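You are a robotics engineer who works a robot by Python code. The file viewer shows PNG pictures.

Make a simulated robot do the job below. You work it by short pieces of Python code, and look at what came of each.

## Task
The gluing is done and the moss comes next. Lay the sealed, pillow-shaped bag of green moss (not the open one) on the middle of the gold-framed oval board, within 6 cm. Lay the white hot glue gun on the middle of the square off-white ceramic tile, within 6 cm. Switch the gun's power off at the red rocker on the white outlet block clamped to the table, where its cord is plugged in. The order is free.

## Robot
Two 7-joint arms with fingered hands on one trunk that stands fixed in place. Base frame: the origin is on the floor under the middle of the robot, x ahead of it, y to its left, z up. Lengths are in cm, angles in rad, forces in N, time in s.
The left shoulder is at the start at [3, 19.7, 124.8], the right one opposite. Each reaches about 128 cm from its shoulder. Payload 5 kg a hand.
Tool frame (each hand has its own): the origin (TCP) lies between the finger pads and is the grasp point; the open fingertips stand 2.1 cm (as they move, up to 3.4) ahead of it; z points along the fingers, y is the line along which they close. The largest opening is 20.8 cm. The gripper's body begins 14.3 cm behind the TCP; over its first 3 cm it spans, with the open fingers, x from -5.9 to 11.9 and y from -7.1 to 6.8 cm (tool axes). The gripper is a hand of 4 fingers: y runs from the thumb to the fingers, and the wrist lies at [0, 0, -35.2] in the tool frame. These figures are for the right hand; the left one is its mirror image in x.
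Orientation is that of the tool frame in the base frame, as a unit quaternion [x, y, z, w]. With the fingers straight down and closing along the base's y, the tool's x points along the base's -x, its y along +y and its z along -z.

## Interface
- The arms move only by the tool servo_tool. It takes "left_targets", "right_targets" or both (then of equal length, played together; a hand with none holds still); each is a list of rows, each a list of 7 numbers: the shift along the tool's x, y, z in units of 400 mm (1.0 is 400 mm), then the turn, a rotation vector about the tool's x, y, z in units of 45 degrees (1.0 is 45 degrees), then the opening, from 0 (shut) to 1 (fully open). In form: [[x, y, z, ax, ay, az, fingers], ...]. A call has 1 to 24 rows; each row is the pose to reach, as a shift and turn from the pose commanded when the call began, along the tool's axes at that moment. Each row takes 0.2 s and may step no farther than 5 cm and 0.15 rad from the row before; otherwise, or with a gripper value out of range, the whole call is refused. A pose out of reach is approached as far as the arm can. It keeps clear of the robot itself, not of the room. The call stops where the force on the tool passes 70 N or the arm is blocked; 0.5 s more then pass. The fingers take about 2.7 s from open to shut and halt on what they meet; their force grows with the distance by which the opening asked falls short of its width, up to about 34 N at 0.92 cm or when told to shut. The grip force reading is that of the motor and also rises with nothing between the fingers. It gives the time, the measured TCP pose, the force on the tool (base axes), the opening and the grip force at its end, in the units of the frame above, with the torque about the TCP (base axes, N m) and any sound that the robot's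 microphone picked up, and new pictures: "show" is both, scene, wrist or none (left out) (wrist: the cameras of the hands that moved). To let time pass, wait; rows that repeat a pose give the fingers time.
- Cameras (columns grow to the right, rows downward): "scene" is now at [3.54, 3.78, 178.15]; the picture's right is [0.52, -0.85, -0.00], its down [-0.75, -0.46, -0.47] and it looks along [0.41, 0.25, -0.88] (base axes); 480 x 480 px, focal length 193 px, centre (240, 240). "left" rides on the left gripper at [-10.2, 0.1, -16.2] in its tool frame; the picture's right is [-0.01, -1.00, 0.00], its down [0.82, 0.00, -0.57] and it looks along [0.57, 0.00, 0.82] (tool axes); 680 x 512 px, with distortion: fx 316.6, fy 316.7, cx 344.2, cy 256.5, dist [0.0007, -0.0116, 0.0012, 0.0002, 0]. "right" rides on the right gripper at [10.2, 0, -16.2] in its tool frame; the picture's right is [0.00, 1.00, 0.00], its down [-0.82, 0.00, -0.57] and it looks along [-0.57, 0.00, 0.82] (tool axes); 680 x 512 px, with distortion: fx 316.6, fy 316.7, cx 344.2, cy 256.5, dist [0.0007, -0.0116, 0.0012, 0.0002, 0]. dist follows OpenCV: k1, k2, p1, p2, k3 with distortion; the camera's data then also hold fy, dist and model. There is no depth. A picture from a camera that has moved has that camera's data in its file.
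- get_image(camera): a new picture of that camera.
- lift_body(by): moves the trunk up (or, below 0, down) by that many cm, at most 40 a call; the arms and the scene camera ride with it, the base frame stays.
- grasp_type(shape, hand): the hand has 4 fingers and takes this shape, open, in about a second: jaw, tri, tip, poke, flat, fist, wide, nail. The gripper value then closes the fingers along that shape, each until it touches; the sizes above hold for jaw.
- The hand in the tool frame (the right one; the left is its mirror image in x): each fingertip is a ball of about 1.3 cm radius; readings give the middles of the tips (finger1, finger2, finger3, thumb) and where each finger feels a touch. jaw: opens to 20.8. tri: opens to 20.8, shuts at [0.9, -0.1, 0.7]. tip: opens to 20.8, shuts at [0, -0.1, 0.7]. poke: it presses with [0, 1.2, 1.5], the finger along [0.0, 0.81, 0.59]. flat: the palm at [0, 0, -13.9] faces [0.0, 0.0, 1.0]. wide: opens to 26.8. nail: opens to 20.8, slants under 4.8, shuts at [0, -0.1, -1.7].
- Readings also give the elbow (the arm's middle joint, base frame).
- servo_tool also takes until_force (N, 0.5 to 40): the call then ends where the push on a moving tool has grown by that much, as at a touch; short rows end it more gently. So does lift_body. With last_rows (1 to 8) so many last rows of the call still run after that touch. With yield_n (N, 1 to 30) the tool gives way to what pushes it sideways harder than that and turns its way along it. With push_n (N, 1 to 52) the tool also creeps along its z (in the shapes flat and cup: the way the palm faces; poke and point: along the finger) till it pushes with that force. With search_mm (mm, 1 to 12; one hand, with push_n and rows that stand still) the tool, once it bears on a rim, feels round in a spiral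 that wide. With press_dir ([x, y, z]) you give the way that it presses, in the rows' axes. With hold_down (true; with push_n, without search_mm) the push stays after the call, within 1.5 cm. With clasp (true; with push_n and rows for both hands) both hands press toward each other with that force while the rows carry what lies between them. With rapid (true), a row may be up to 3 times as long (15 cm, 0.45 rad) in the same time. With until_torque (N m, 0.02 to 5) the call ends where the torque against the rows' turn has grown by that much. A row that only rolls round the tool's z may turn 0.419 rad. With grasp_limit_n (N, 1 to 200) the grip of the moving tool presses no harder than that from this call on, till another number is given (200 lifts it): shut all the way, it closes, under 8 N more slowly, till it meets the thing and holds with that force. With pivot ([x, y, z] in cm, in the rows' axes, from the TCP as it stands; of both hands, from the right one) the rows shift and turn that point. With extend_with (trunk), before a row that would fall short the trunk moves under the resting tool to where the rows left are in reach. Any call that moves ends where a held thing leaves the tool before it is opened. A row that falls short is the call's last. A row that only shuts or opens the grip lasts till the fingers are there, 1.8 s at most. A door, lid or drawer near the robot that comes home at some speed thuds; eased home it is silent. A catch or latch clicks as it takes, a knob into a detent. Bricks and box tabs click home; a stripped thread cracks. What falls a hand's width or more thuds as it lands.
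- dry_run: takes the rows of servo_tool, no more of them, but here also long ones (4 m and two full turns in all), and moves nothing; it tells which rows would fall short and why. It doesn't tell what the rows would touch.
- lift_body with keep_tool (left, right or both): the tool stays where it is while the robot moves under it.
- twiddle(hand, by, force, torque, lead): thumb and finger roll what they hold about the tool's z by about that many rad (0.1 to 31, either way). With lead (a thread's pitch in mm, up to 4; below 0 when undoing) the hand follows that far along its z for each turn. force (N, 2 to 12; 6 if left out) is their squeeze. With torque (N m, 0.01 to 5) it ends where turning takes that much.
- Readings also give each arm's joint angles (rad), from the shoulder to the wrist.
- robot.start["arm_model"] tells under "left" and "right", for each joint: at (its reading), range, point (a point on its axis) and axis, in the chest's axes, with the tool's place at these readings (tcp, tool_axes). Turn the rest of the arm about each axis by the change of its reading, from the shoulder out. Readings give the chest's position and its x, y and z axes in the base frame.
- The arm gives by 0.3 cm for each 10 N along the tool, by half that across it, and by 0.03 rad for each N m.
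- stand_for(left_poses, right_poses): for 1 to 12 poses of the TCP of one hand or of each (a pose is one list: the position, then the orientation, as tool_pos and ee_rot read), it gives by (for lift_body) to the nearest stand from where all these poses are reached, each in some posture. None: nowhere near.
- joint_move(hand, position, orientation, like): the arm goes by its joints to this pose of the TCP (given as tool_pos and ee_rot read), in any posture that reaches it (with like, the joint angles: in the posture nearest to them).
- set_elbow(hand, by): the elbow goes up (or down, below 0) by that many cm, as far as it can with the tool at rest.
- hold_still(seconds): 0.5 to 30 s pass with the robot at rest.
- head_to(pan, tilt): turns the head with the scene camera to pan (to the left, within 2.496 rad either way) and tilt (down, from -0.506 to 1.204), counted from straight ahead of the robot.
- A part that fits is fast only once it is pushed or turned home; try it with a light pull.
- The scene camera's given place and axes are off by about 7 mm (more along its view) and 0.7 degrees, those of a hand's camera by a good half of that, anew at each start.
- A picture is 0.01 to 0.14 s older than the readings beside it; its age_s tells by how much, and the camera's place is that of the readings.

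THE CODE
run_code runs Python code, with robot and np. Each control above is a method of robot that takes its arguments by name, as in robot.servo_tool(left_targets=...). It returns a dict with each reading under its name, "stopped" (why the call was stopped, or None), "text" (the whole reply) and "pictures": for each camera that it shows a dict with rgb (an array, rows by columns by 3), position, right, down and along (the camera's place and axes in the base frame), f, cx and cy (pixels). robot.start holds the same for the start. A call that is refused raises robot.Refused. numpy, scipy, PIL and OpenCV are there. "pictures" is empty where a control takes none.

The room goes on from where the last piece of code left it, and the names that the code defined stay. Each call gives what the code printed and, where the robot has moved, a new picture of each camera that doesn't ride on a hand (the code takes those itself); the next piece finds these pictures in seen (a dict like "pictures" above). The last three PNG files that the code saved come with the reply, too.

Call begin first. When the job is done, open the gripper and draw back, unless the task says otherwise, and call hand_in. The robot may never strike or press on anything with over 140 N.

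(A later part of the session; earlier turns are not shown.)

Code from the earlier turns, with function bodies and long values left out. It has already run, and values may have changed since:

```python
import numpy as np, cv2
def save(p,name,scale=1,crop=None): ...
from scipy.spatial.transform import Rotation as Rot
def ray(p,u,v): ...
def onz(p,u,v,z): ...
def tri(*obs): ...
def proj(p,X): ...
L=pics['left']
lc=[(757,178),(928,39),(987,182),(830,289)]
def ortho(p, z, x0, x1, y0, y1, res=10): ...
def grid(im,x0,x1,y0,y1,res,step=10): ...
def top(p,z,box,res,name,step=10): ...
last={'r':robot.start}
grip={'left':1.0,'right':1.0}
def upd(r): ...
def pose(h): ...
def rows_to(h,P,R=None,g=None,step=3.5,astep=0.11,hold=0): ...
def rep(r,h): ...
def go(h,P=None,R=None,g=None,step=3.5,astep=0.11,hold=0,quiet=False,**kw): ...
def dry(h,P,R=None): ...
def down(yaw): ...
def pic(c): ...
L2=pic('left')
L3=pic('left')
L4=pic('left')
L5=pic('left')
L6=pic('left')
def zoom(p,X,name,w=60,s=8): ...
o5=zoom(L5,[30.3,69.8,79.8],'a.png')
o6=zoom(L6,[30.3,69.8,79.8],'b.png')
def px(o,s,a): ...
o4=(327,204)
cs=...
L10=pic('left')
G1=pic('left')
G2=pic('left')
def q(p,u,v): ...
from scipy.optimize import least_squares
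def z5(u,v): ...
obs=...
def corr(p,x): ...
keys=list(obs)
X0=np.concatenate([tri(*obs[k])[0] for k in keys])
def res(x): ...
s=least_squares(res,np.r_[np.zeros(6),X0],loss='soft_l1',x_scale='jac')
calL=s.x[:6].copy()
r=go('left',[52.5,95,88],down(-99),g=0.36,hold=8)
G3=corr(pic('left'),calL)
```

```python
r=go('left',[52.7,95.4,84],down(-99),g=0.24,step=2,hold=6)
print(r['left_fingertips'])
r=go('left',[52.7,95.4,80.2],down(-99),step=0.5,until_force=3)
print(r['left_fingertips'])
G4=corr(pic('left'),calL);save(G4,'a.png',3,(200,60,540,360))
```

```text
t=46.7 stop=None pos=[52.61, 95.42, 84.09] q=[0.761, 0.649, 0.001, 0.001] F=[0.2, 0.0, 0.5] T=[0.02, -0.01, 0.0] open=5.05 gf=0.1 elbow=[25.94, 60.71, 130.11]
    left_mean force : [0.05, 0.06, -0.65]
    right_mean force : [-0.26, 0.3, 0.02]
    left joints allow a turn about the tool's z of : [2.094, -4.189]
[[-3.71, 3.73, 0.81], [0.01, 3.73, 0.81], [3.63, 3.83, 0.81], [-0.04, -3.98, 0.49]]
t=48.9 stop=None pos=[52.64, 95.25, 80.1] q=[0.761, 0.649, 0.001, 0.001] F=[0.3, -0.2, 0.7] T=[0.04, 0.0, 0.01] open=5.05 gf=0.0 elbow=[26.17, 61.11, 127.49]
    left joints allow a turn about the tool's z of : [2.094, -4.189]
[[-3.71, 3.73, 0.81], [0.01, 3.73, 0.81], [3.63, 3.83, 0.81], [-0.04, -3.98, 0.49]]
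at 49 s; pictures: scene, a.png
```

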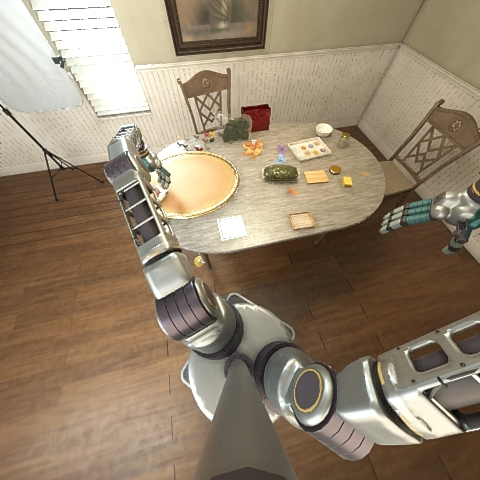

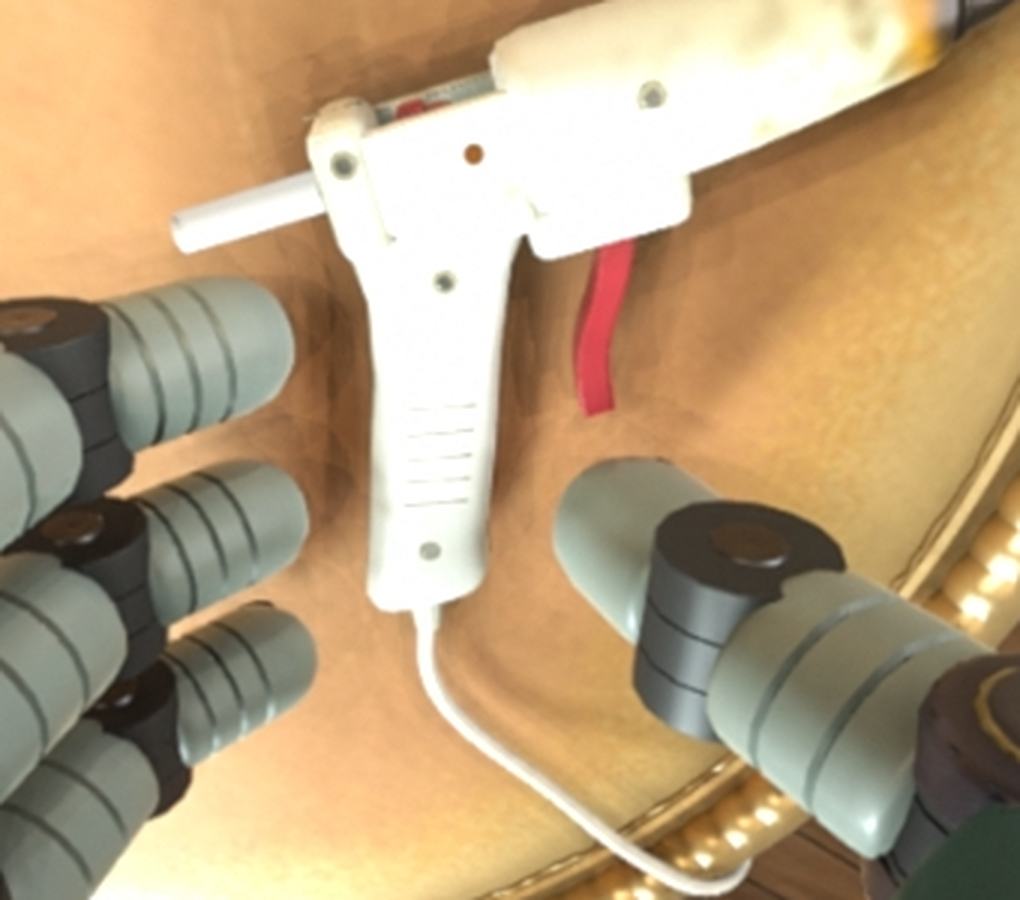

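```python
r=go('left',[52.65,95.15,79.0],down(-99),step=0.15,until_force=2.5)
p,R=pose('left')
r=go('left',p+[0,0,0.25],R,step=0.5)
r=go('left',None,None,g=0.0,hold=6,grasp_limit_n=18)
print(r['left_fingertips'])
G5=corr(pic('left'),calL);save(G5,'a.png',3,(200,20,580,360))
```

```text
t=51.0 stop=stopped in row 8 (left hand): the force on the tool changed by as much as was asked; the commanded pose now lies on the row's line, as far along as the tool got pos=[52.83, 95.26, 79.25] q=[0.761, 0.649, 0.002, 0.0] F=[-1.0, -0.4, 0.6] T=[0.04, 0.03, 0.0] open=5.07 gf=0.1 elbow=[26.48, 60.79, 127.11]
    left_touch : [None, [-0.15, 3.59, 2.35], None, [-0.13, -4.5, 2.25]]
    left joints allow a turn about the tool's z of : [2.094, -4.189]
    stopped in row 8 (left hand) : the force on the tool changed by as much as was asked; the commanded pose now lies on the row's line, as far along as the tool got
t=51.7 stop=None pos=[52.77, 95.2, 79.44] q=[0.761, 0.649, 0.002, 0.0] F=[0.1, 0.0, 0.1] T=[-0.02, -0.05, -0.01] open=5.07 gf=0.1 elbow=[26.34, 61.04, 127.28]
    left joints allow a turn about the tool's z of : [2.094, -4.189]
t=55.3 stop=None pos=[52.71, 95.18, 79.43] q=[0.761, 0.649, -0.003, 0.0] F=[-0.7, 1.0, 0.3] T=[0.03, -0.02, -0.02] open=2.02 gf=12.6 elbow=[26.79, 60.94, 126.67]
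    left_mean force : [-0.07, -0.08, 0.25]
    left_touch : [[-3.83, 0.83, 0.86], [0.1, 1.08, 0.95], [2.58, 1.21, 0.99], [-0.07, -1.32, 0.8]]
    right_mean force : [-0.12, -0.01, 0.1]
    left joints allow a turn about the tool's z of : [2.094, -4.189]
[[-3.65, 1.97, 0.78], [0.01, 2.28, 0.8], [3.62, 1.3, 0.72], [0.01, -2.61, 0.55]]
at 55 s; pictures: scene, a.png
```

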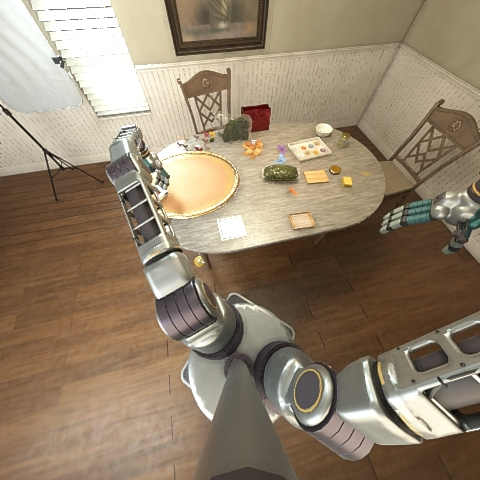

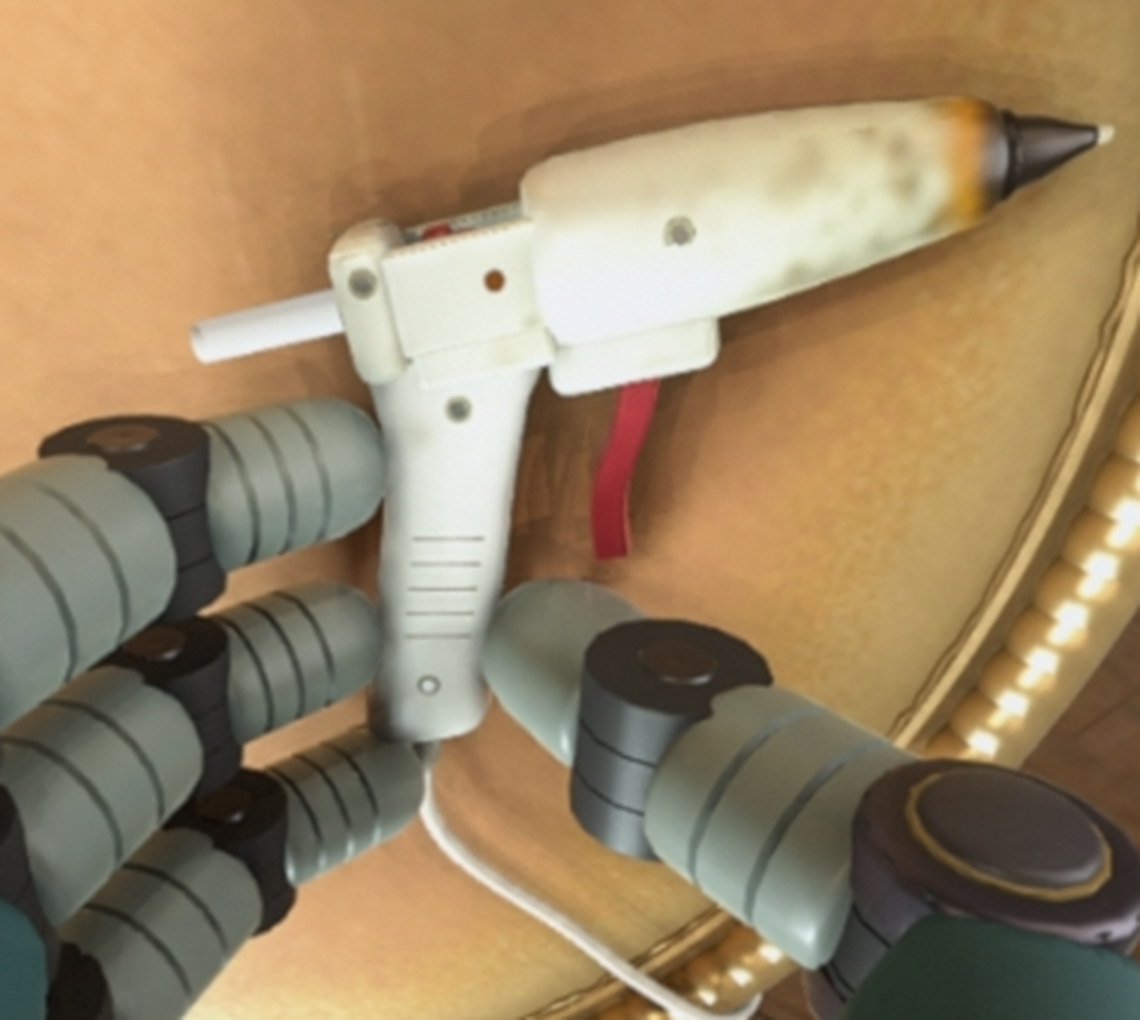

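```python
r=go('left',None,None,g=0.0,hold=3,grasp_limit_n=24)
p,R=pose('left')
r=go('left',p+[-0.3,-0.3,3.5],R,step=0.5,hold=3)
G6=corr(pic('left'),calL);save(G6,'a.png',3,(200,20,580,360))
```

```text
t=56.2 stop=None pos=[52.71, 95.19, 79.44] q=[0.761, 0.649, -0.003, 0.0] F=[-0.1, 0.4, 0.5] T=[0.0, -0.05, 0.03] open=1.95 gf=17.1 elbow=[26.79, 60.94, 126.67]
    left_mean force : [-0.26, 0.21, -0.09]
    left_touch : [[-3.83, 0.98, 0.87], [0.17, 1.05, 0.96], [2.55, 1.18, 0.97], [-0.09, -1.32, 0.81]]
    right_mean force : [-0.24, -0.02, -0.2]
    left joints allow a turn about the tool's z of : [2.094, -4.189]
t=58.5 stop=None pos=[52.49, 94.79, 83.01] q=[0.761, 0.649, -0.003, 0.0] F=[0.1, -0.2, -1.3] T=[0.02, 0.01, 0.02] open=1.76 gf=23.4 elbow=[26.19, 60.53, 129.87]
    left_mean force : [-0.33, 0.06, -0.66]
    left_touch : [[-3.83, 0.9, 0.91], [0.11, 1.21, 0.84], [2.61, 1.25, 1.0], [-0.12, -1.26, 0.72]]
    right_mean force : [0.27, 0.32, -0.08]
    left joints allow a turn about the tool's z of : [2.094, -4.189]
at 59 s; pictures: scene, a.png
```

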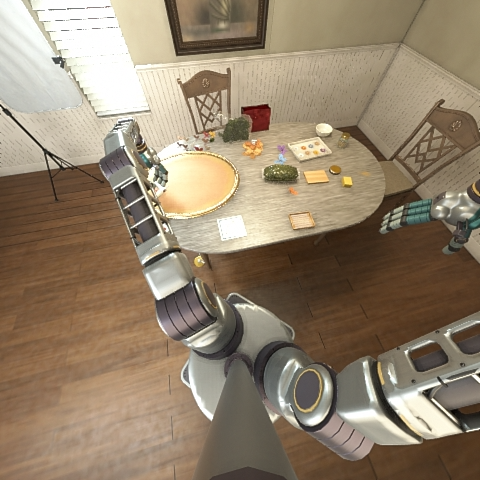

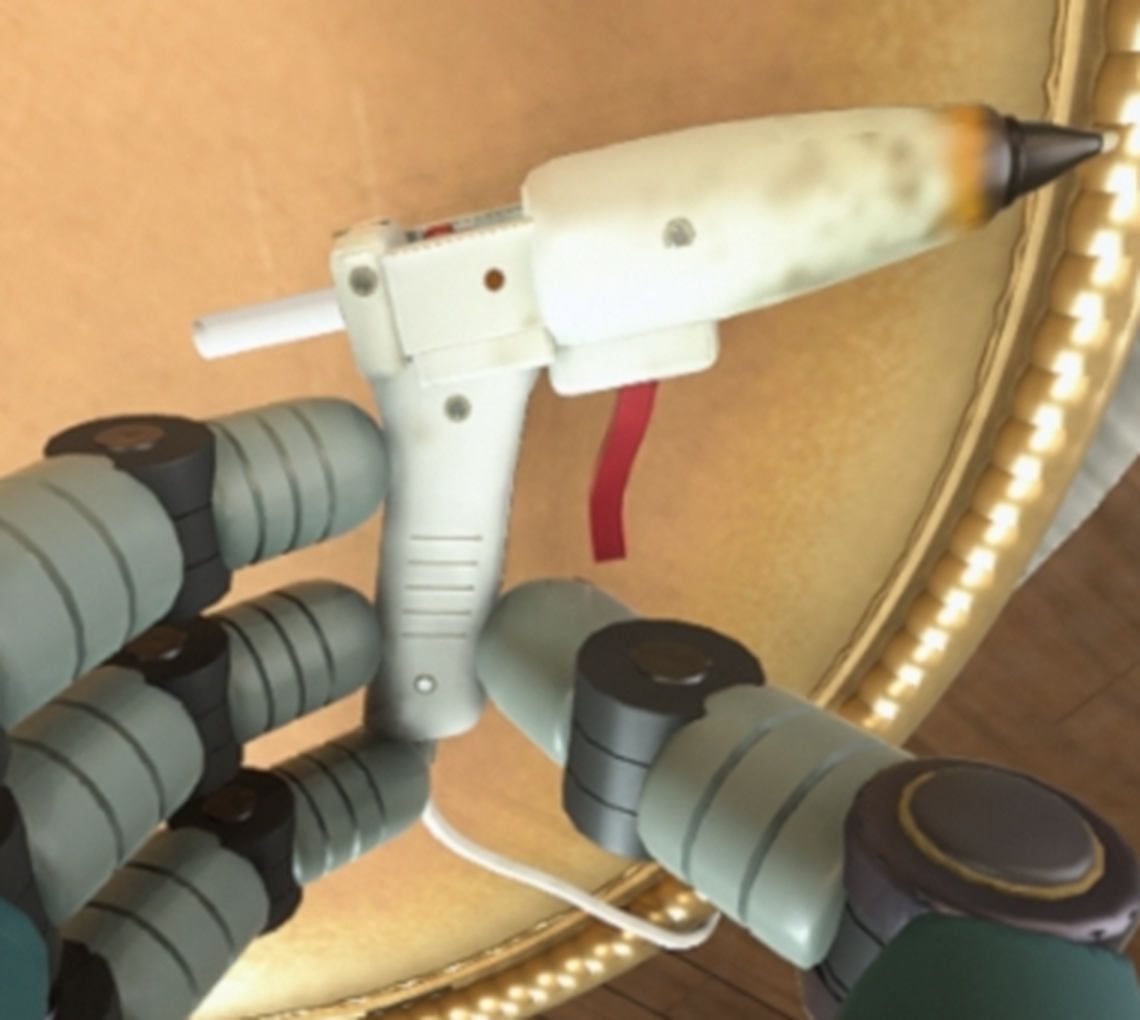

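```python
r=go('left',[47,94,92],down(-95),step=1.5,astep=0.05)
r=go('left',[28,92,93],down(-75),step=1.5,astep=0.05,until_force=6)
G7=corr(pic('left'),calL);save(G7,'a.png',1.5)
dry('left',[16,75,93],down(-45))
dry('left',[22,55,93],down(-45))
```

```text
t=60.8 stop=None pos=[47.2, 93.9, 92.07] q=[0.738, 0.675, -0.002, 0.0] F=[0.4, -0.1, 0.1] T=[0.03, -0.01, 0.0] open=1.79 gf=24.5 elbow=[21.14, 59.51, 139.76]
    left_touch : [[-3.86, 1.01, 0.88], [0.04, 1.19, 0.9], [2.58, 1.19, 1.06], [-0.14, -1.26, 0.82]]
    left joints allow a turn about the tool's z of : [2.094, -4.363]
t=69.3 stop=None pos=[27.75, 91.95, 92.96] q=[0.606, 0.795, 0.002, 0.001] F=[0.5, 0.3, -0.8] T=[0.03, -0.01, 0.02] open=1.79 gf=24.0 elbow=[11.27, 56.17, 149.61]
    left_touch : [[-3.79, 0.97, 0.87], [0.12, 1.24, 0.83], [2.61, 1.08, 1.0], [-0.13, -1.31, 0.76]]
    left joints allow a turn about the tool's z of : [2.443, -4.538]
every row is in reach
left fingertips at the last pose, as now bent (base frame): [[20.0, 73.9, 92.0], [17.5, 76.7, 92.1], [14.2, 78.6, 92.2], [14.2, 73.4, 92.3]]
every row is in reach
left fingertips at the last pose, as now bent (base frame): [[25.9, 53.9, 91.9], [23.5, 56.6, 92.0], [20.1, 58.6, 92.1], [20.2, 53.4, 92.2]]
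at 70 s; pictures: scene, a.png
```

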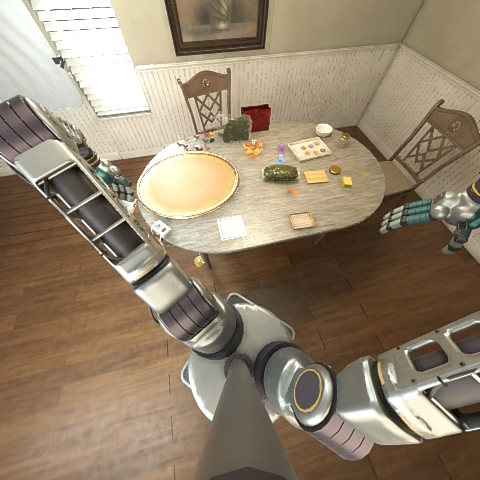

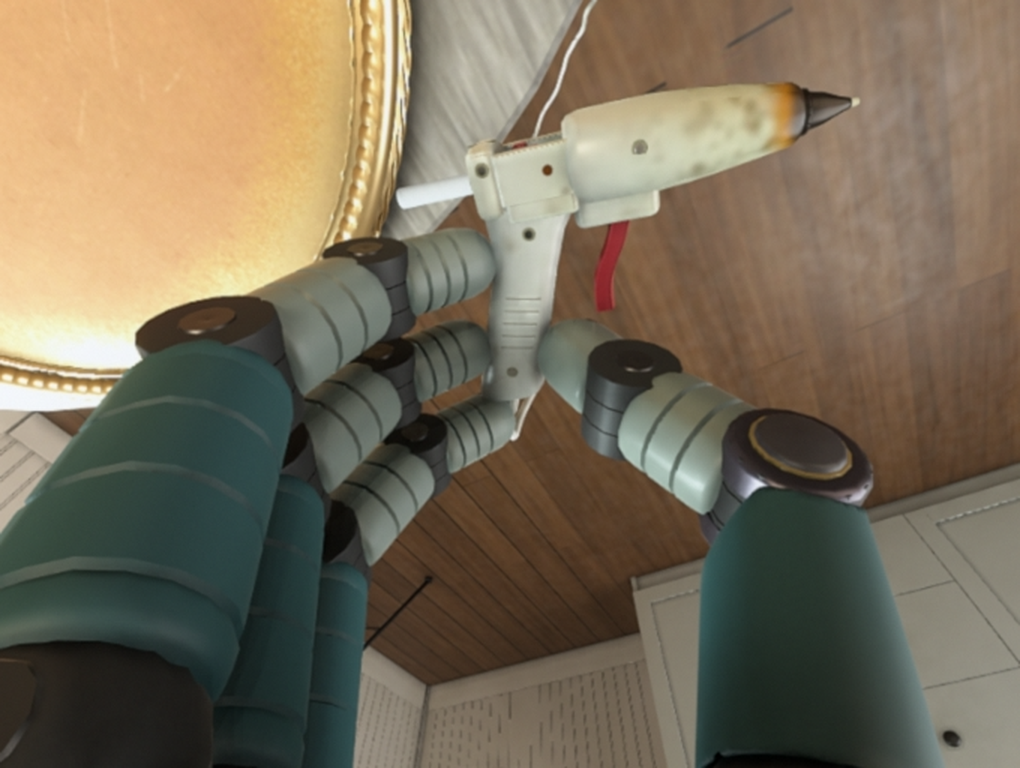

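```python
Lc=corr(L,calL)
tc=np.mean([onz(Lc,b[0]/1.5,b[1]/1.5,77.0) for b in lc],0);print('tile',tc)
print([tri((Lc,b[0]/1.5,b[1]/1.5),q(corr(L3,calL),*c))[0] for b,c in zip(lc,[(502,667),(502,705),(423,705),(415,665)])])
r=go('left',[15,78,93],down(-50),step=2,astep=0.06)
r=go('left',[20,56,93],down(-50),step=2,astep=0.06)
G7=corr(pic('left'),calL);save(G7,'a.png',1.5)
```

```text
tile [53.06 38.98 77.  ]
[array([53.08, 49.7 , 77.34]), array([63.51, 39.23, 77.45]), array([53.09, 28.47, 77.35]), array([42.52, 38.94, 77.04])]
t=72.9 stop=None pos=[14.9, 78.04, 92.75] q=[0.422, 0.906, 0.001, -0.004] F=[0.3, 0.3, -1.0] T=[0.01, 0.01, 0.01] open=1.79 gf=24.2 elbow=[6.22, 47.16, 159.15]
    left_touch : [[-3.79, 0.9, 0.86], [0.08, 1.17, 0.88], [2.65, 1.03, 0.98], [-0.13, -1.32, 0.84]]
    left joints allow a turn about the tool's z of : [2.618, -4.538]
t=76.6 stop=None pos=[19.83, 56.09, 93.23] q=[0.425, 0.905, -0.001, 0.001] F=[-0.1, 0.5, -0.6] T=[0.01, 0.01, -0.02] open=1.78 gf=23.2 elbow=[3.17, 36.24, 165.09]
    left_touch : [[-3.8, 0.87, 0.9], [0.11, 1.18, 0.86], [2.67, 1.08, 0.92], [-0.13, -1.28, 0.78]]
    left joints allow a turn about the tool's z of : [2.967, -3.142]
at 77 s; pictures: scene, a.png
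```

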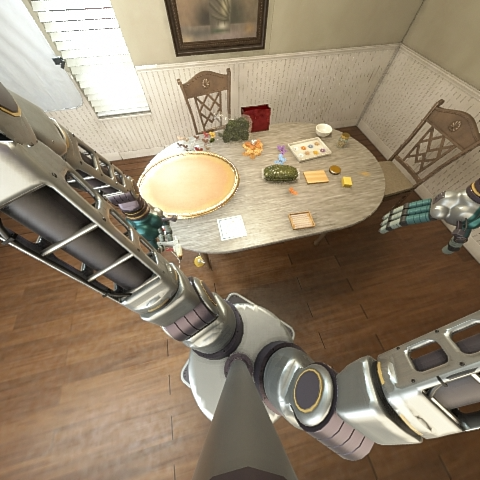

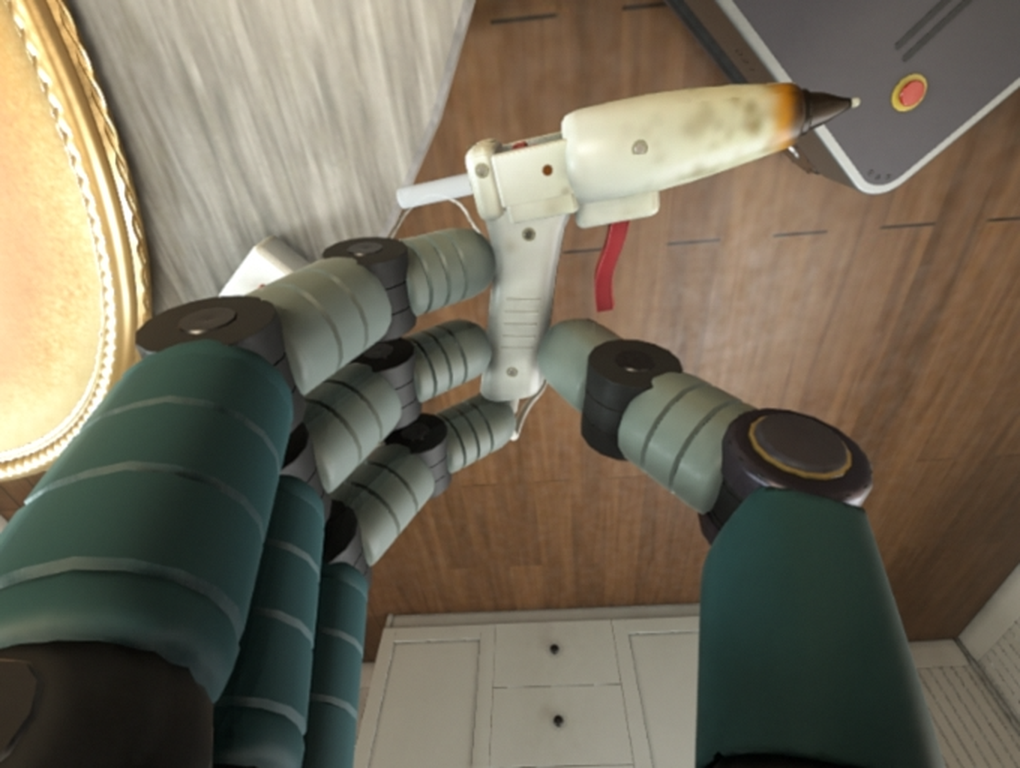

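```python
r=go('left',[38,49,90],down(-50),step=1.5,until_force=5)
r=go('left',[57,42,86],down(-50),step=1.5,until_force=5)
r=go('left',[52.5,44.2,82.5],down(-50),step=1,until_force=4)
G7=corr(pic('left'),calL);save(G7,'a.png',1.5)
```

```text
t=86.1 stop=None pos=[38.22, 49.08, 90.05] q=[0.422, 0.907, 0.003, 0.001] F=[-0.3, 0.2, -1.3] T=[0.03, -0.03, 0.01] open=1.78 gf=23.4 elbow=[11.08, 43.43, 161.06]
    left_touch : [[-3.79, 0.9, 0.9], [0.11, 1.14, 0.92], [2.6, 1.09, 0.91], [-0.11, -1.22, 0.87]]
    left joints allow a turn about the tool's z of : [4.014, -2.443]
t=94.8 stop=None pos=[56.96, 41.91, 85.96] q=[0.422, 0.907, 0.003, 0.001] F=[-0.5, -0.1, -1.4] T=[0.07, 0.03, 0.02] open=1.78 gf=24.0 elbow=[25.28, 46.46, 152.9]
    left_touch : [[-3.72, 0.94, 0.96], [0.09, 1.2, 0.9], [2.71, 1.13, 1.04], [-0.07, -1.2, 0.81]]
    left joints allow a turn about the tool's z of : [4.189, -3.665]
t=97.9 stop=None pos=[52.33, 44.24, 82.53] q=[0.422, 0.906, -0.001, 0.001] F=[-0.4, 0.4, -1.2] T=[0.02, 0.03, 0.01] open=1.78 gf=23.8 elbow=[24.1, 48.01, 152.21]
    left_touch : [[-3.76, 0.92, 0.88], [0.1, 1.27, 0.9], [2.69, 1.1, 1.02], [-0.12, -1.26, 0.79]]
    left joints allow a turn about the tool's z of : [4.189, -3.665]
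at 98 s; pictures: scene, a.png
```

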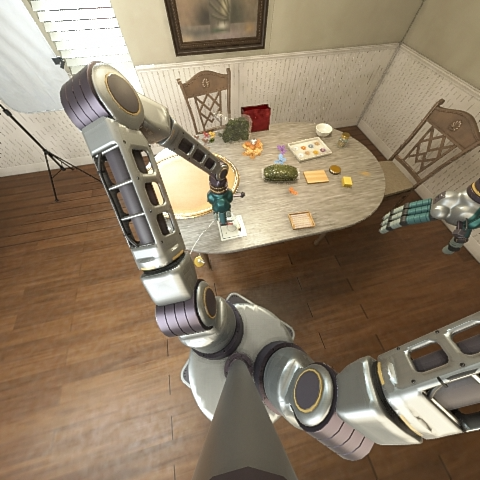

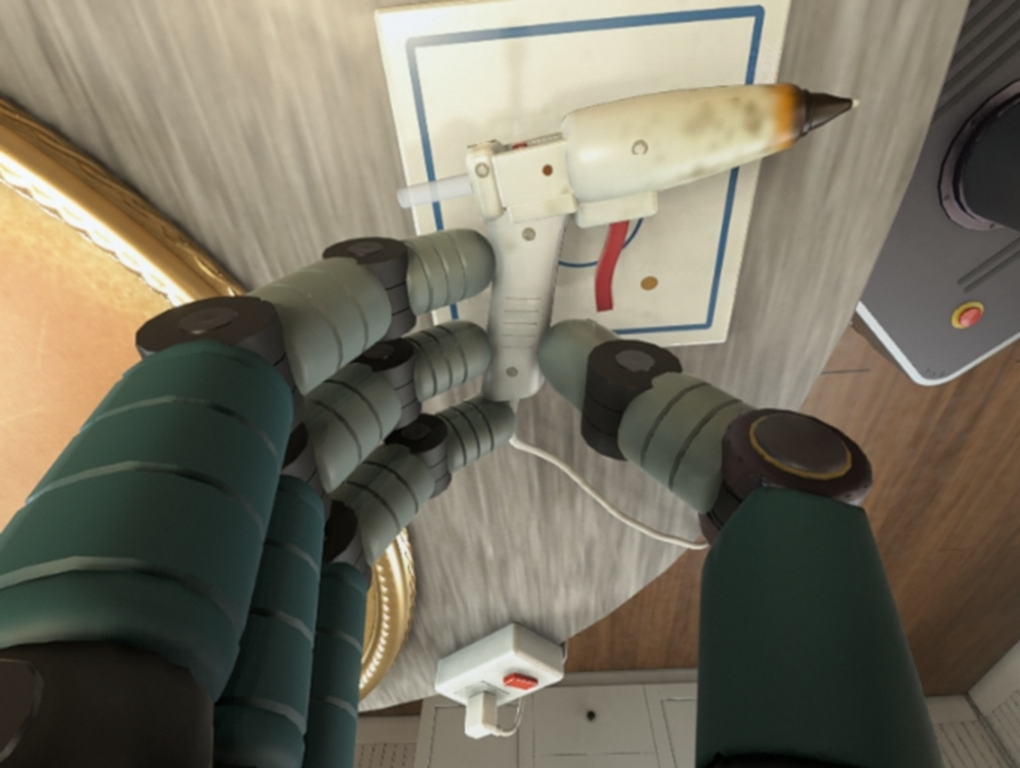

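```python
r=go('left',[52.9,44.6,80.8],down(-50),step=0.5,until_force=3)
r=go('left',[52.9,44.6,78.8],down(-50),step=0.15,until_force=3)
G7=corr(pic('left'),calL);save(G7,'a.png',1.5)
```

```text
t=99.1 stop=None pos=[53.12, 44.55, 80.64] q=[0.422, 0.907, -0.004, 0.0] F=[-0.8, 0.1, -1.2] T=[0.06, 0.04, 0.01] open=1.78 gf=24.9 elbow=[25.4, 48.49, 151.02]
    left_touch : [[-3.77, 0.89, 0.8], [0.13, 1.2, 0.91], [2.7, 1.07, 0.97], [-0.11, -1.16, 0.8]]
    left joints allow a turn about the tool's z of : [4.189, -3.665]
t=102.2 stop=stopped in row 13 (left hand): the force on the tool changed by as much as was asked; the commanded pose now lies on the row's line, as far along as the tool got pos=[52.94, 44.63, 79.35] q=[0.426, 0.905, -0.002, -0.001] F=[0.5, 0.2, 0.2] T=[-0.02, -0.09, -0.03] open=1.76 gf=23.7 elbow=[26.07, 48.35, 150.29]
    left_touch : [[-3.74, 0.92, 0.93], [0.14, 1.19, 0.88], [2.6, 1.09, 1.08], [-0.03, -1.2, 0.78]]
    left joints allow a turn about the tool's z of : [4.189, -3.665]
    stopped in row 13 (left hand) : the force on the tool changed by as much as was asked; the commanded pose now lies on the row's line, as far along as the tool got
at 102 s; pictures: scene, a.png
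```

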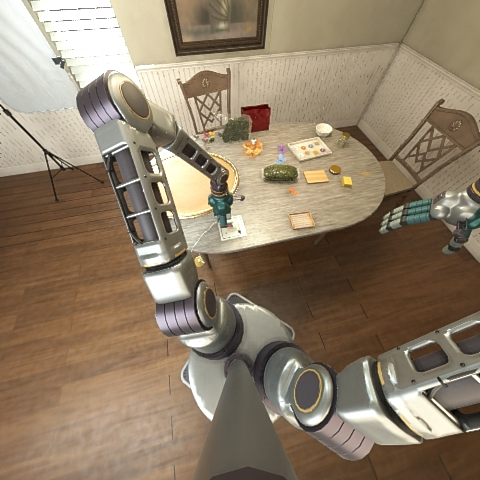

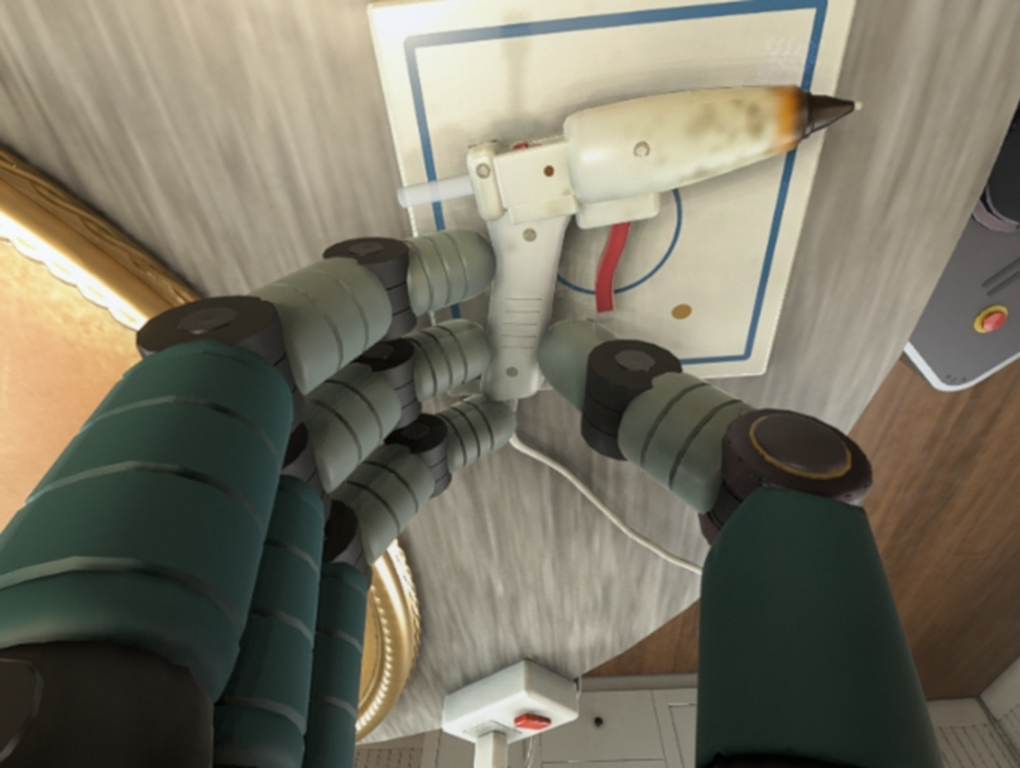

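```python
r=go('left',[52.94,44.63,80.2],down(-50),step=0.5)
r=go('left',[53.8,45.2,80.1],down(-50),step=0.5)
r=go('left',[53.8,45.2,78.9],down(-50),step=0.15,until_force=3)
rows=[[0,0,0,0,0,0,g] for g in [0.06,0.09,0.12,0.15,0.18,0.2,0.2,0.2]]
r=upd(robot.servo_tool(left_targets=rows));grip['left']=0.2;rep(r,'left');print(r['left_fingertips'])
G7=corr(pic('left'),calL);save(G7,'a.png',1.5)
```

```text
t=102.9 stop=None pos=[53.03, 44.58, 80.13] q=[0.422, 0.907, 0.002, 0.002] F=[-0.8, 1.3, -1.7] T=[0.03, 0.01, 0.01] open=1.76 gf=23.4 elbow=[25.75, 48.14, 150.68]
    left_touch : [[-3.81, 0.87, 0.91], [0.03, 1.24, 0.85], [2.64, 1.14, 1.07], [-0.06, -1.19, 0.81]]
    left joints allow a turn about the tool's z of : [4.189, -3.665]
t=103.9 stop=None pos=[53.61, 45.21, 79.99] q=[0.422, 0.907, -0.001, -0.002] F=[-0.9, -0.2, -1.4] T=[0.04, -0.04, 0.0] open=1.76 gf=23.9 elbow=[25.98, 48.45, 150.55]
    left_touch : [[-3.79, 0.88, 0.93], [0.14, 1.24, 0.84], [2.68, 0.97, 1.15], [-0.09, -1.2, 0.71]]
    left joints allow a turn about the tool's z of : [4.189, -3.665]
t=106.2 stop=stopped in row 8 (left hand): the force on the tool changed by as much as was asked; the commanded pose now lies on the row's line, as far along as the tool got pos=[53.96, 45.12, 79.41] q=[0.42, 0.907, 0.001, -0.001] F=[-0.6, 0.4, 1.2] T=[-0.06, -0.07, 0.02] open=1.76 gf=23.9 elbow=[26.56, 48.67, 150.05]
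    left_touch : [[-3.74, 0.87, 0.92], [0.09, 1.22, 0.88], [2.7, 1.04, 1.15], [-0.09, -1.21, 0.78]]
    left joints allow a turn about the tool's z of : [4.189, -3.665]
    stopped in row 8 (left hand) : the force on the tool changed by as much as was asked; the commanded pose now lies on the row's line, as far along as the tool got
t=108.9 stop=None pos=[53.97, 45.12, 79.39] q=[0.422, 0.907, 0.001, -0.001] F=[-0.9, 0.8, 0.0] T=[-0.04, -0.01, -0.04] open=4.14 gf=0.1 elbow=[26.56, 48.67, 150.05]
    left_mean force : [-0.14, 0.05, 0.46]
    right_mean force : [0.0, 0.0, -0.07]
    left joints allow a turn about the tool's z of : [4.189, -3.665]
[[-3.65, 3.24, 0.82], [-0.04, 3.45, 0.75], [3.67, 3.47, 0.83], [0.06, -3.6, 0.57]]
at 109 s; pictures: scene, a.png
```

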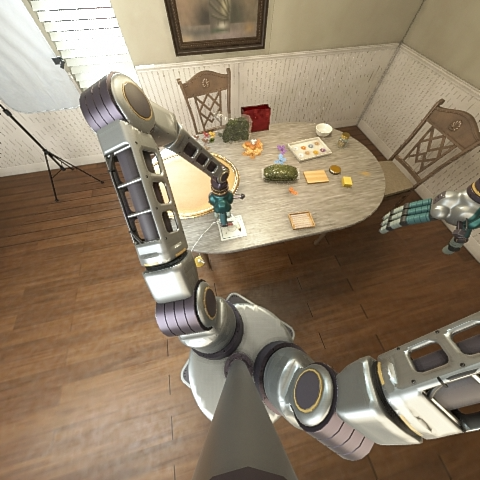

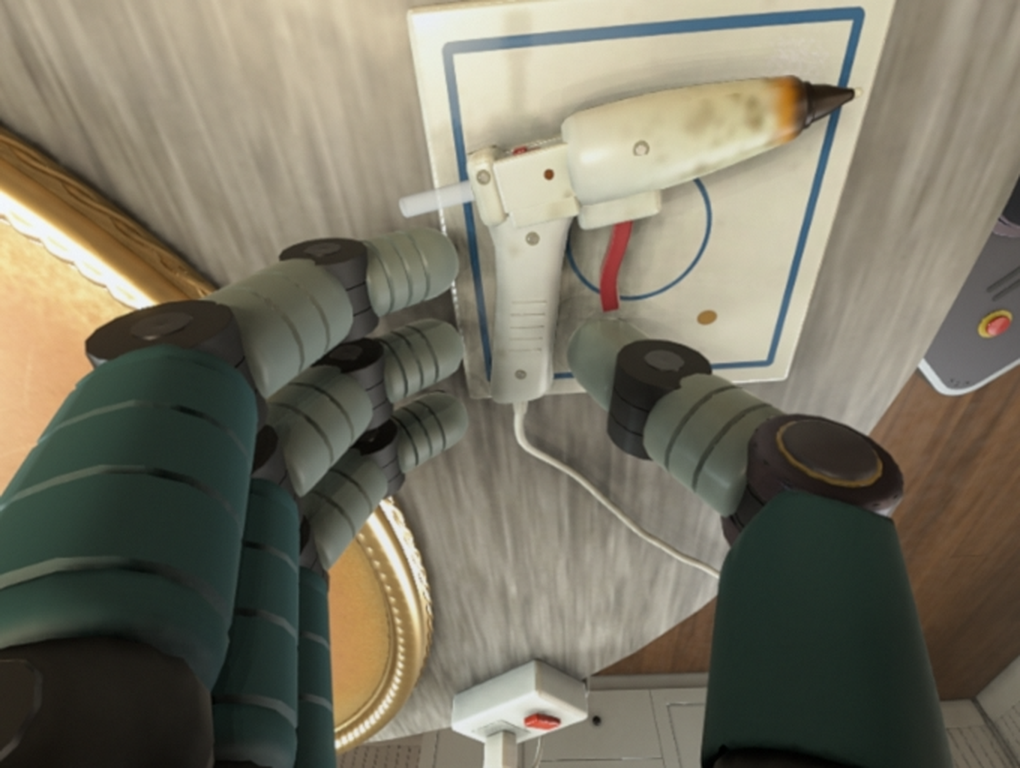

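```python
r=go('left',[53.97,45.12,84],down(-50),step=1)
r=go('left',[54,45,98],down(-50),step=3,g=1.0)
G8=corr(pic('left'),calL);top(G8,78.5,(25,70,20,65),20,'c.png',step=5)
def tilted(yaw,tilt,az):
    # lean so that the fingers point toward azimuth az by tilt degrees
    a=np.radians(az);ax=np.array([np.sin(a),-np.cos(a),0])
    return Rot.from_rotvec(ax*np.radians(tilt))*down(yaw)
print(tilted(0,20,0).apply([0,0,1]))
dry('left',[88,40,102],tilted(-150,10,10))
r=go('left',[86,36,102],tilted(-150,5,10),step=3.5,astep=0.12)
B1=corr(pic('left'),calL);save(B1,'a.png',1.5)
```

```text
t=110.3 stop=None pos=[53.95, 45.29, 83.98] q=[0.421, 0.907, 0.002, -0.001] F=[-0.5, -0.4, -0.2] T=[0.02, -0.06, 0.02] open=4.13 gf=0.0 elbow=[24.2, 47.26, 153.0]
    left joints allow a turn about the tool's z of : [4.189, -3.665]
t=111.7 stop=None pos=[53.9, 45.12, 97.95] q=[0.424, 0.906, 0.001, 0.002] F=[-0.4, 1.0, -0.5] T=[-0.06, -0.01, 0.01] open=15.57 gf=0.1 elbow=[16.55, 43.65, 159.07]
    left joints allow a turn about the tool's z of : [4.189, -2.443]
[ 0.34  0.   -0.94]
every row is in reach
left fingertips at the last pose, as now bent (base frame): [[90.6, 27.9, 101.2], [93.8, 29.7, 101.8], [97.0, 31.6, 102.4], [82.2, 50.0, 100.6]]
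t=116.5 stop=None pos=[85.89, 35.64, 102.07] q=[0.965, 0.259, 0.039, 0.005] F=[0.4, 0.0, -0.2] T=[0.0, 0.01, 0.0] open=20.74 gf=0.1 elbow=[38.7, 41.73, 142.2]
    left joints allow a turn about the tool's z of : [2.269, -4.538]
at 116 s; pictures: scene, c.png, a.png
```

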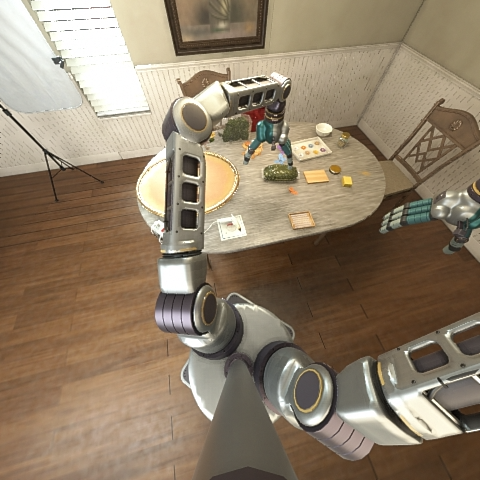

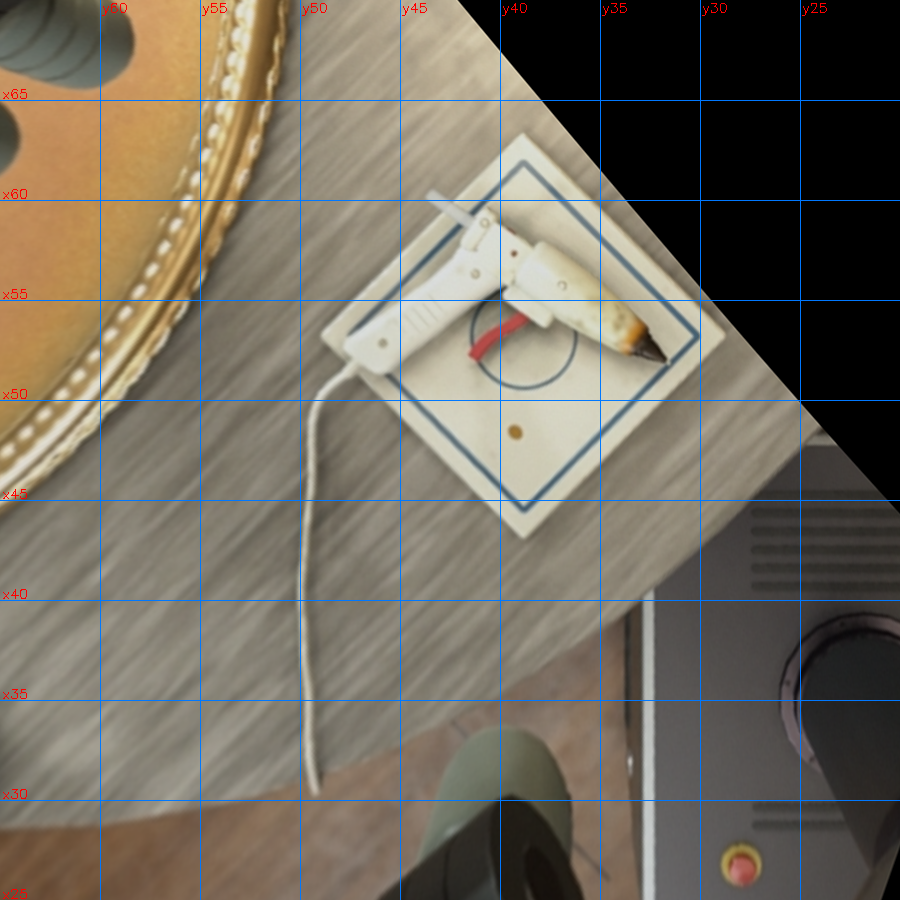

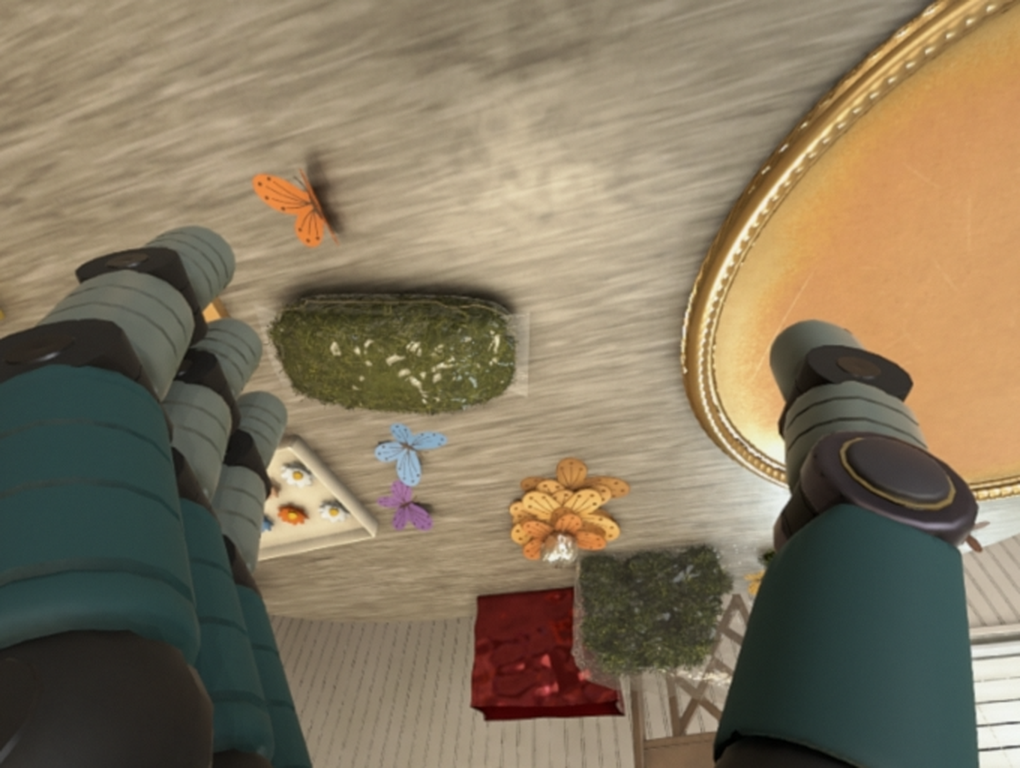

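```python
top(B1,79,(85,130,10,60),20,'c.png',step=5)
dry('left',[101,30,98],tilted(-60,18,8))
r=go('left',[101,30,98],tilted(-60,18,8),step=3.5,astep=0.12)
B2=corr(pic('left'),calL);save(B2,'a.png',1.5)
top(B2,79,(85,130,10,60),20,'d.png',step=5)
```

```text
every row is in reach
left fingertips at the last pose, as now bent (base frame): [[112.7, 32.7, 101.0], [110.9, 35.9, 100.5], [109.1, 39.1, 100.1], [91.4, 24.3, 93.8]]
t=120.5 stop=None pos=[101.12, 30.09, 97.89] q=[0.495, 0.854, 0.097, 0.124] F=[1.0, -0.9, -0.9] T=[0.02, 0.02, 0.02] open=20.74 gf=0.0 elbow=[45.62, 32.98, 137.23]
    left joints allow a turn about the tool's z of : [3.84, -2.443]
at 121 s; pictures: scene, c.png, a.png, d.png
```

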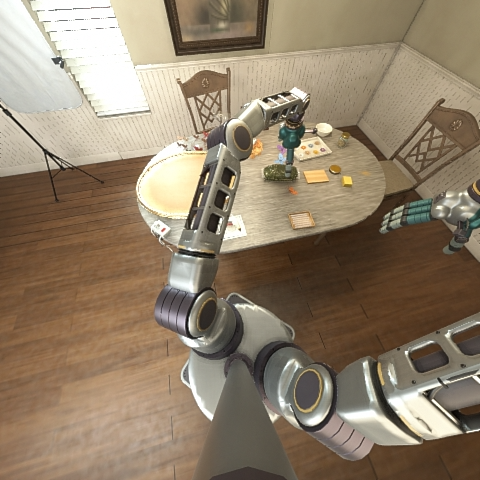

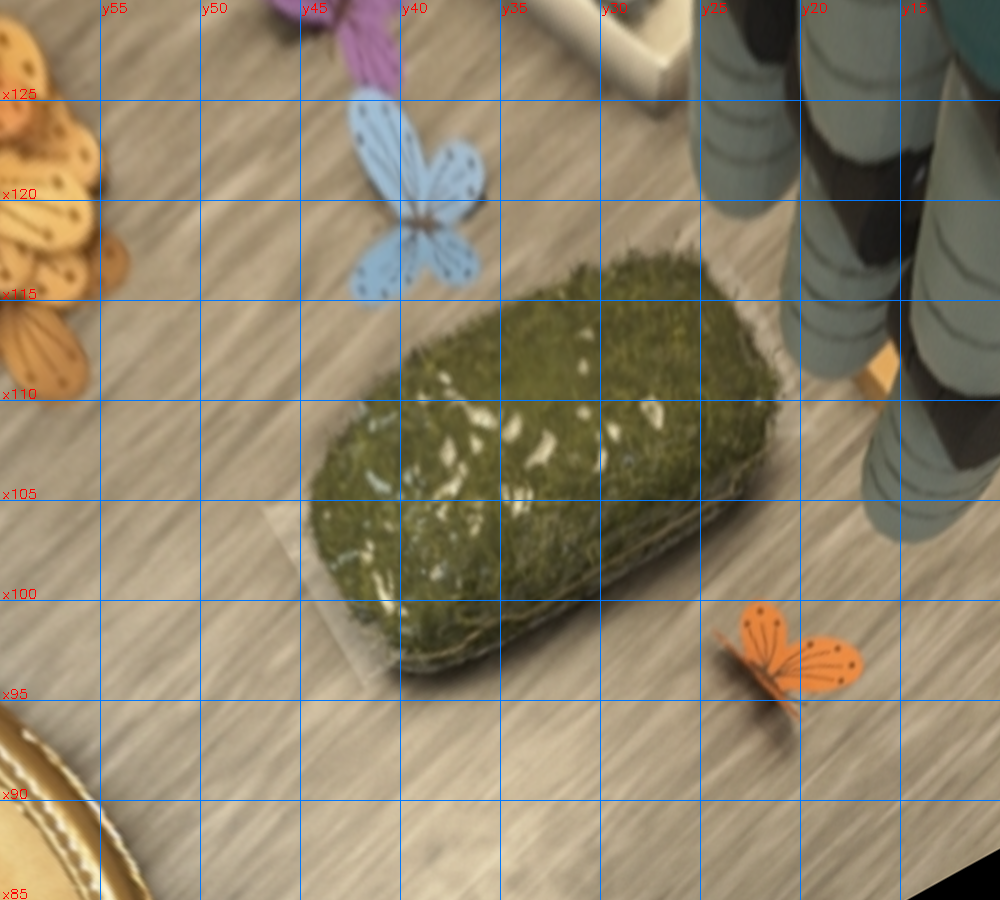

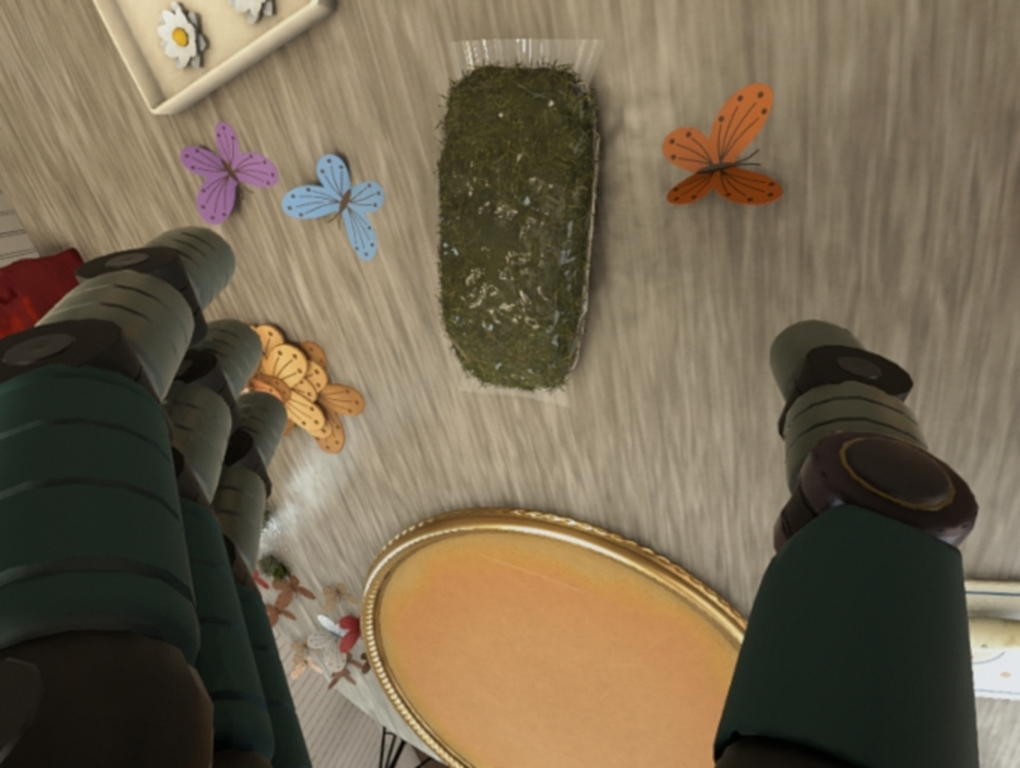

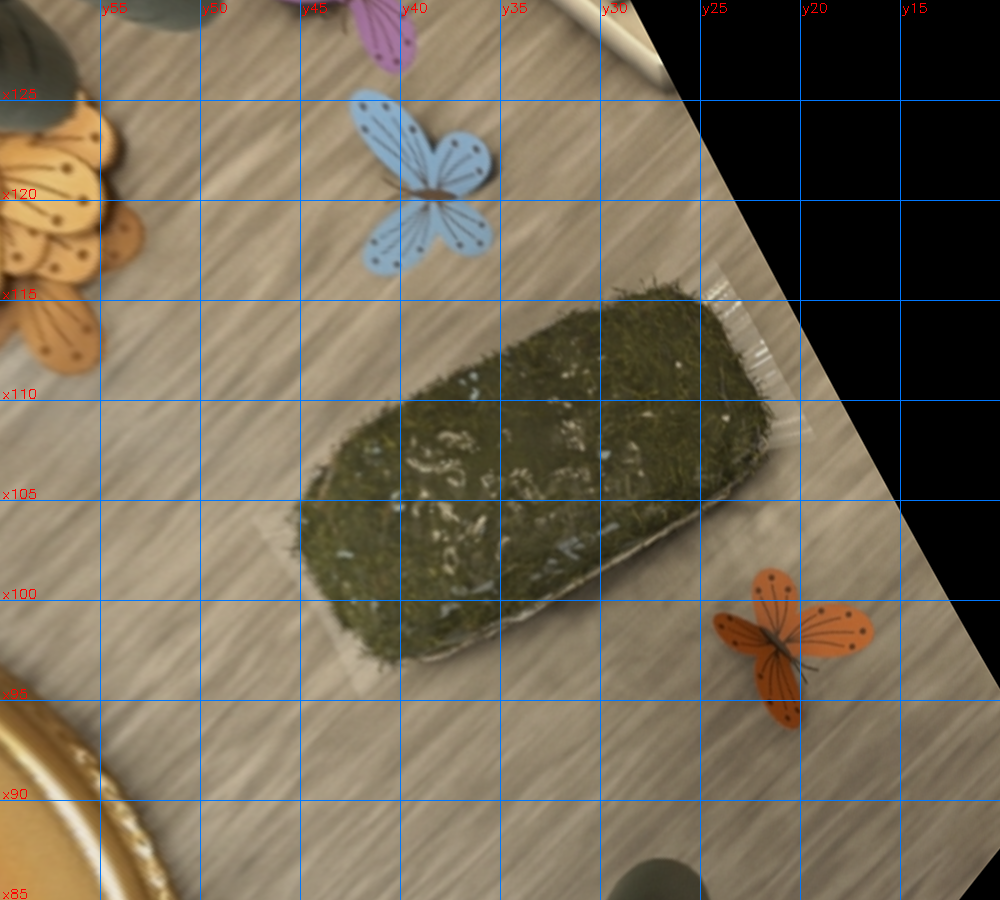

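```python
print('fin',tri(q(B1,529,312),q(B2,569,405)),tri(q(B1,526,395),q(B2,462,390)),tri(q(B1,254,306),q(B2,602,40)))
print('blue body',tri(q(B1,410,447),q(B2,345,202)),'orange',tri(q(B1,316,206),q(B2,718,167)))
def g_(p,z,box): 
    a=cv2.cvtColor(ortho(p,z,*box,res=10),cv2.COLOR_RGB2GRAY).astype('f4');return cv2.GaussianBlur(a,(0,0),1.5)-cv2.GaussianBlur(a,(0,0),8)
for box,zs in [((88,96,27,42),np.arange(75,78,.25)),((103,111,47,55),np.arange(75,78,.25)),((104,108,30,36),np.arange(80,85,.25))]:
    sc_=[np.corrcoef(g_(B1,z,box).ravel(),g_(B2,z,box).ravel())[0,1] for z in zs];print(box,zs[np.argmax(sc_)],max(sc_))
# silhouette of the far side from B1
for uv in [(400,411),(370,409),(440,413)]:
    print([onz(B1,uv[0]/1.5,uv[1]/1.5,z) for z in (80,81,82)])
print(last['r']['chest position'],last['r']['trunk travel left (down, up)'])
save(B1,'a.png',4,(150,150,390,300))
```

```text
fin (array([95.35, 41.59, 79.54]), [0.04, 0.04]) (array([103.68,  46.31,  80.15]), [0.02, 0.02]) (array([108.08,  19.37,  79.6 ]), [0.07, 0.07])
blue body (array([121.69,  39.8 ,  76.32]), [0.09, 0.09]) orange (array([97.57, 21.19, 76.36]), [0.07, 0.07])
(88, 96, 27, 42) 76.0 0.8893385007823651
(103, 111, 47, 55) 76.5 0.8732166277965037
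(104, 108, 30, 36) 83.25 0.29552239120519713
[array([112.97,  35.99,  80.  ]), array([111.98,  35.85,  81.  ]), array([110.99,  35.7 ,  82.  ])]
[array([114.44,  33.1 ,  80.  ]), array([113.41,  33.03,  81.  ]), array([112.38,  32.96,  82.  ])]
[array([110.92,  39.82,  80.  ]), array([109.98,  39.57,  81.  ]), array([109.05,  39.32,  82.  ])]
[0.69, -0.05, 119.32] [-5.0, 44.0]
at 121 s; pictures: a.png
```

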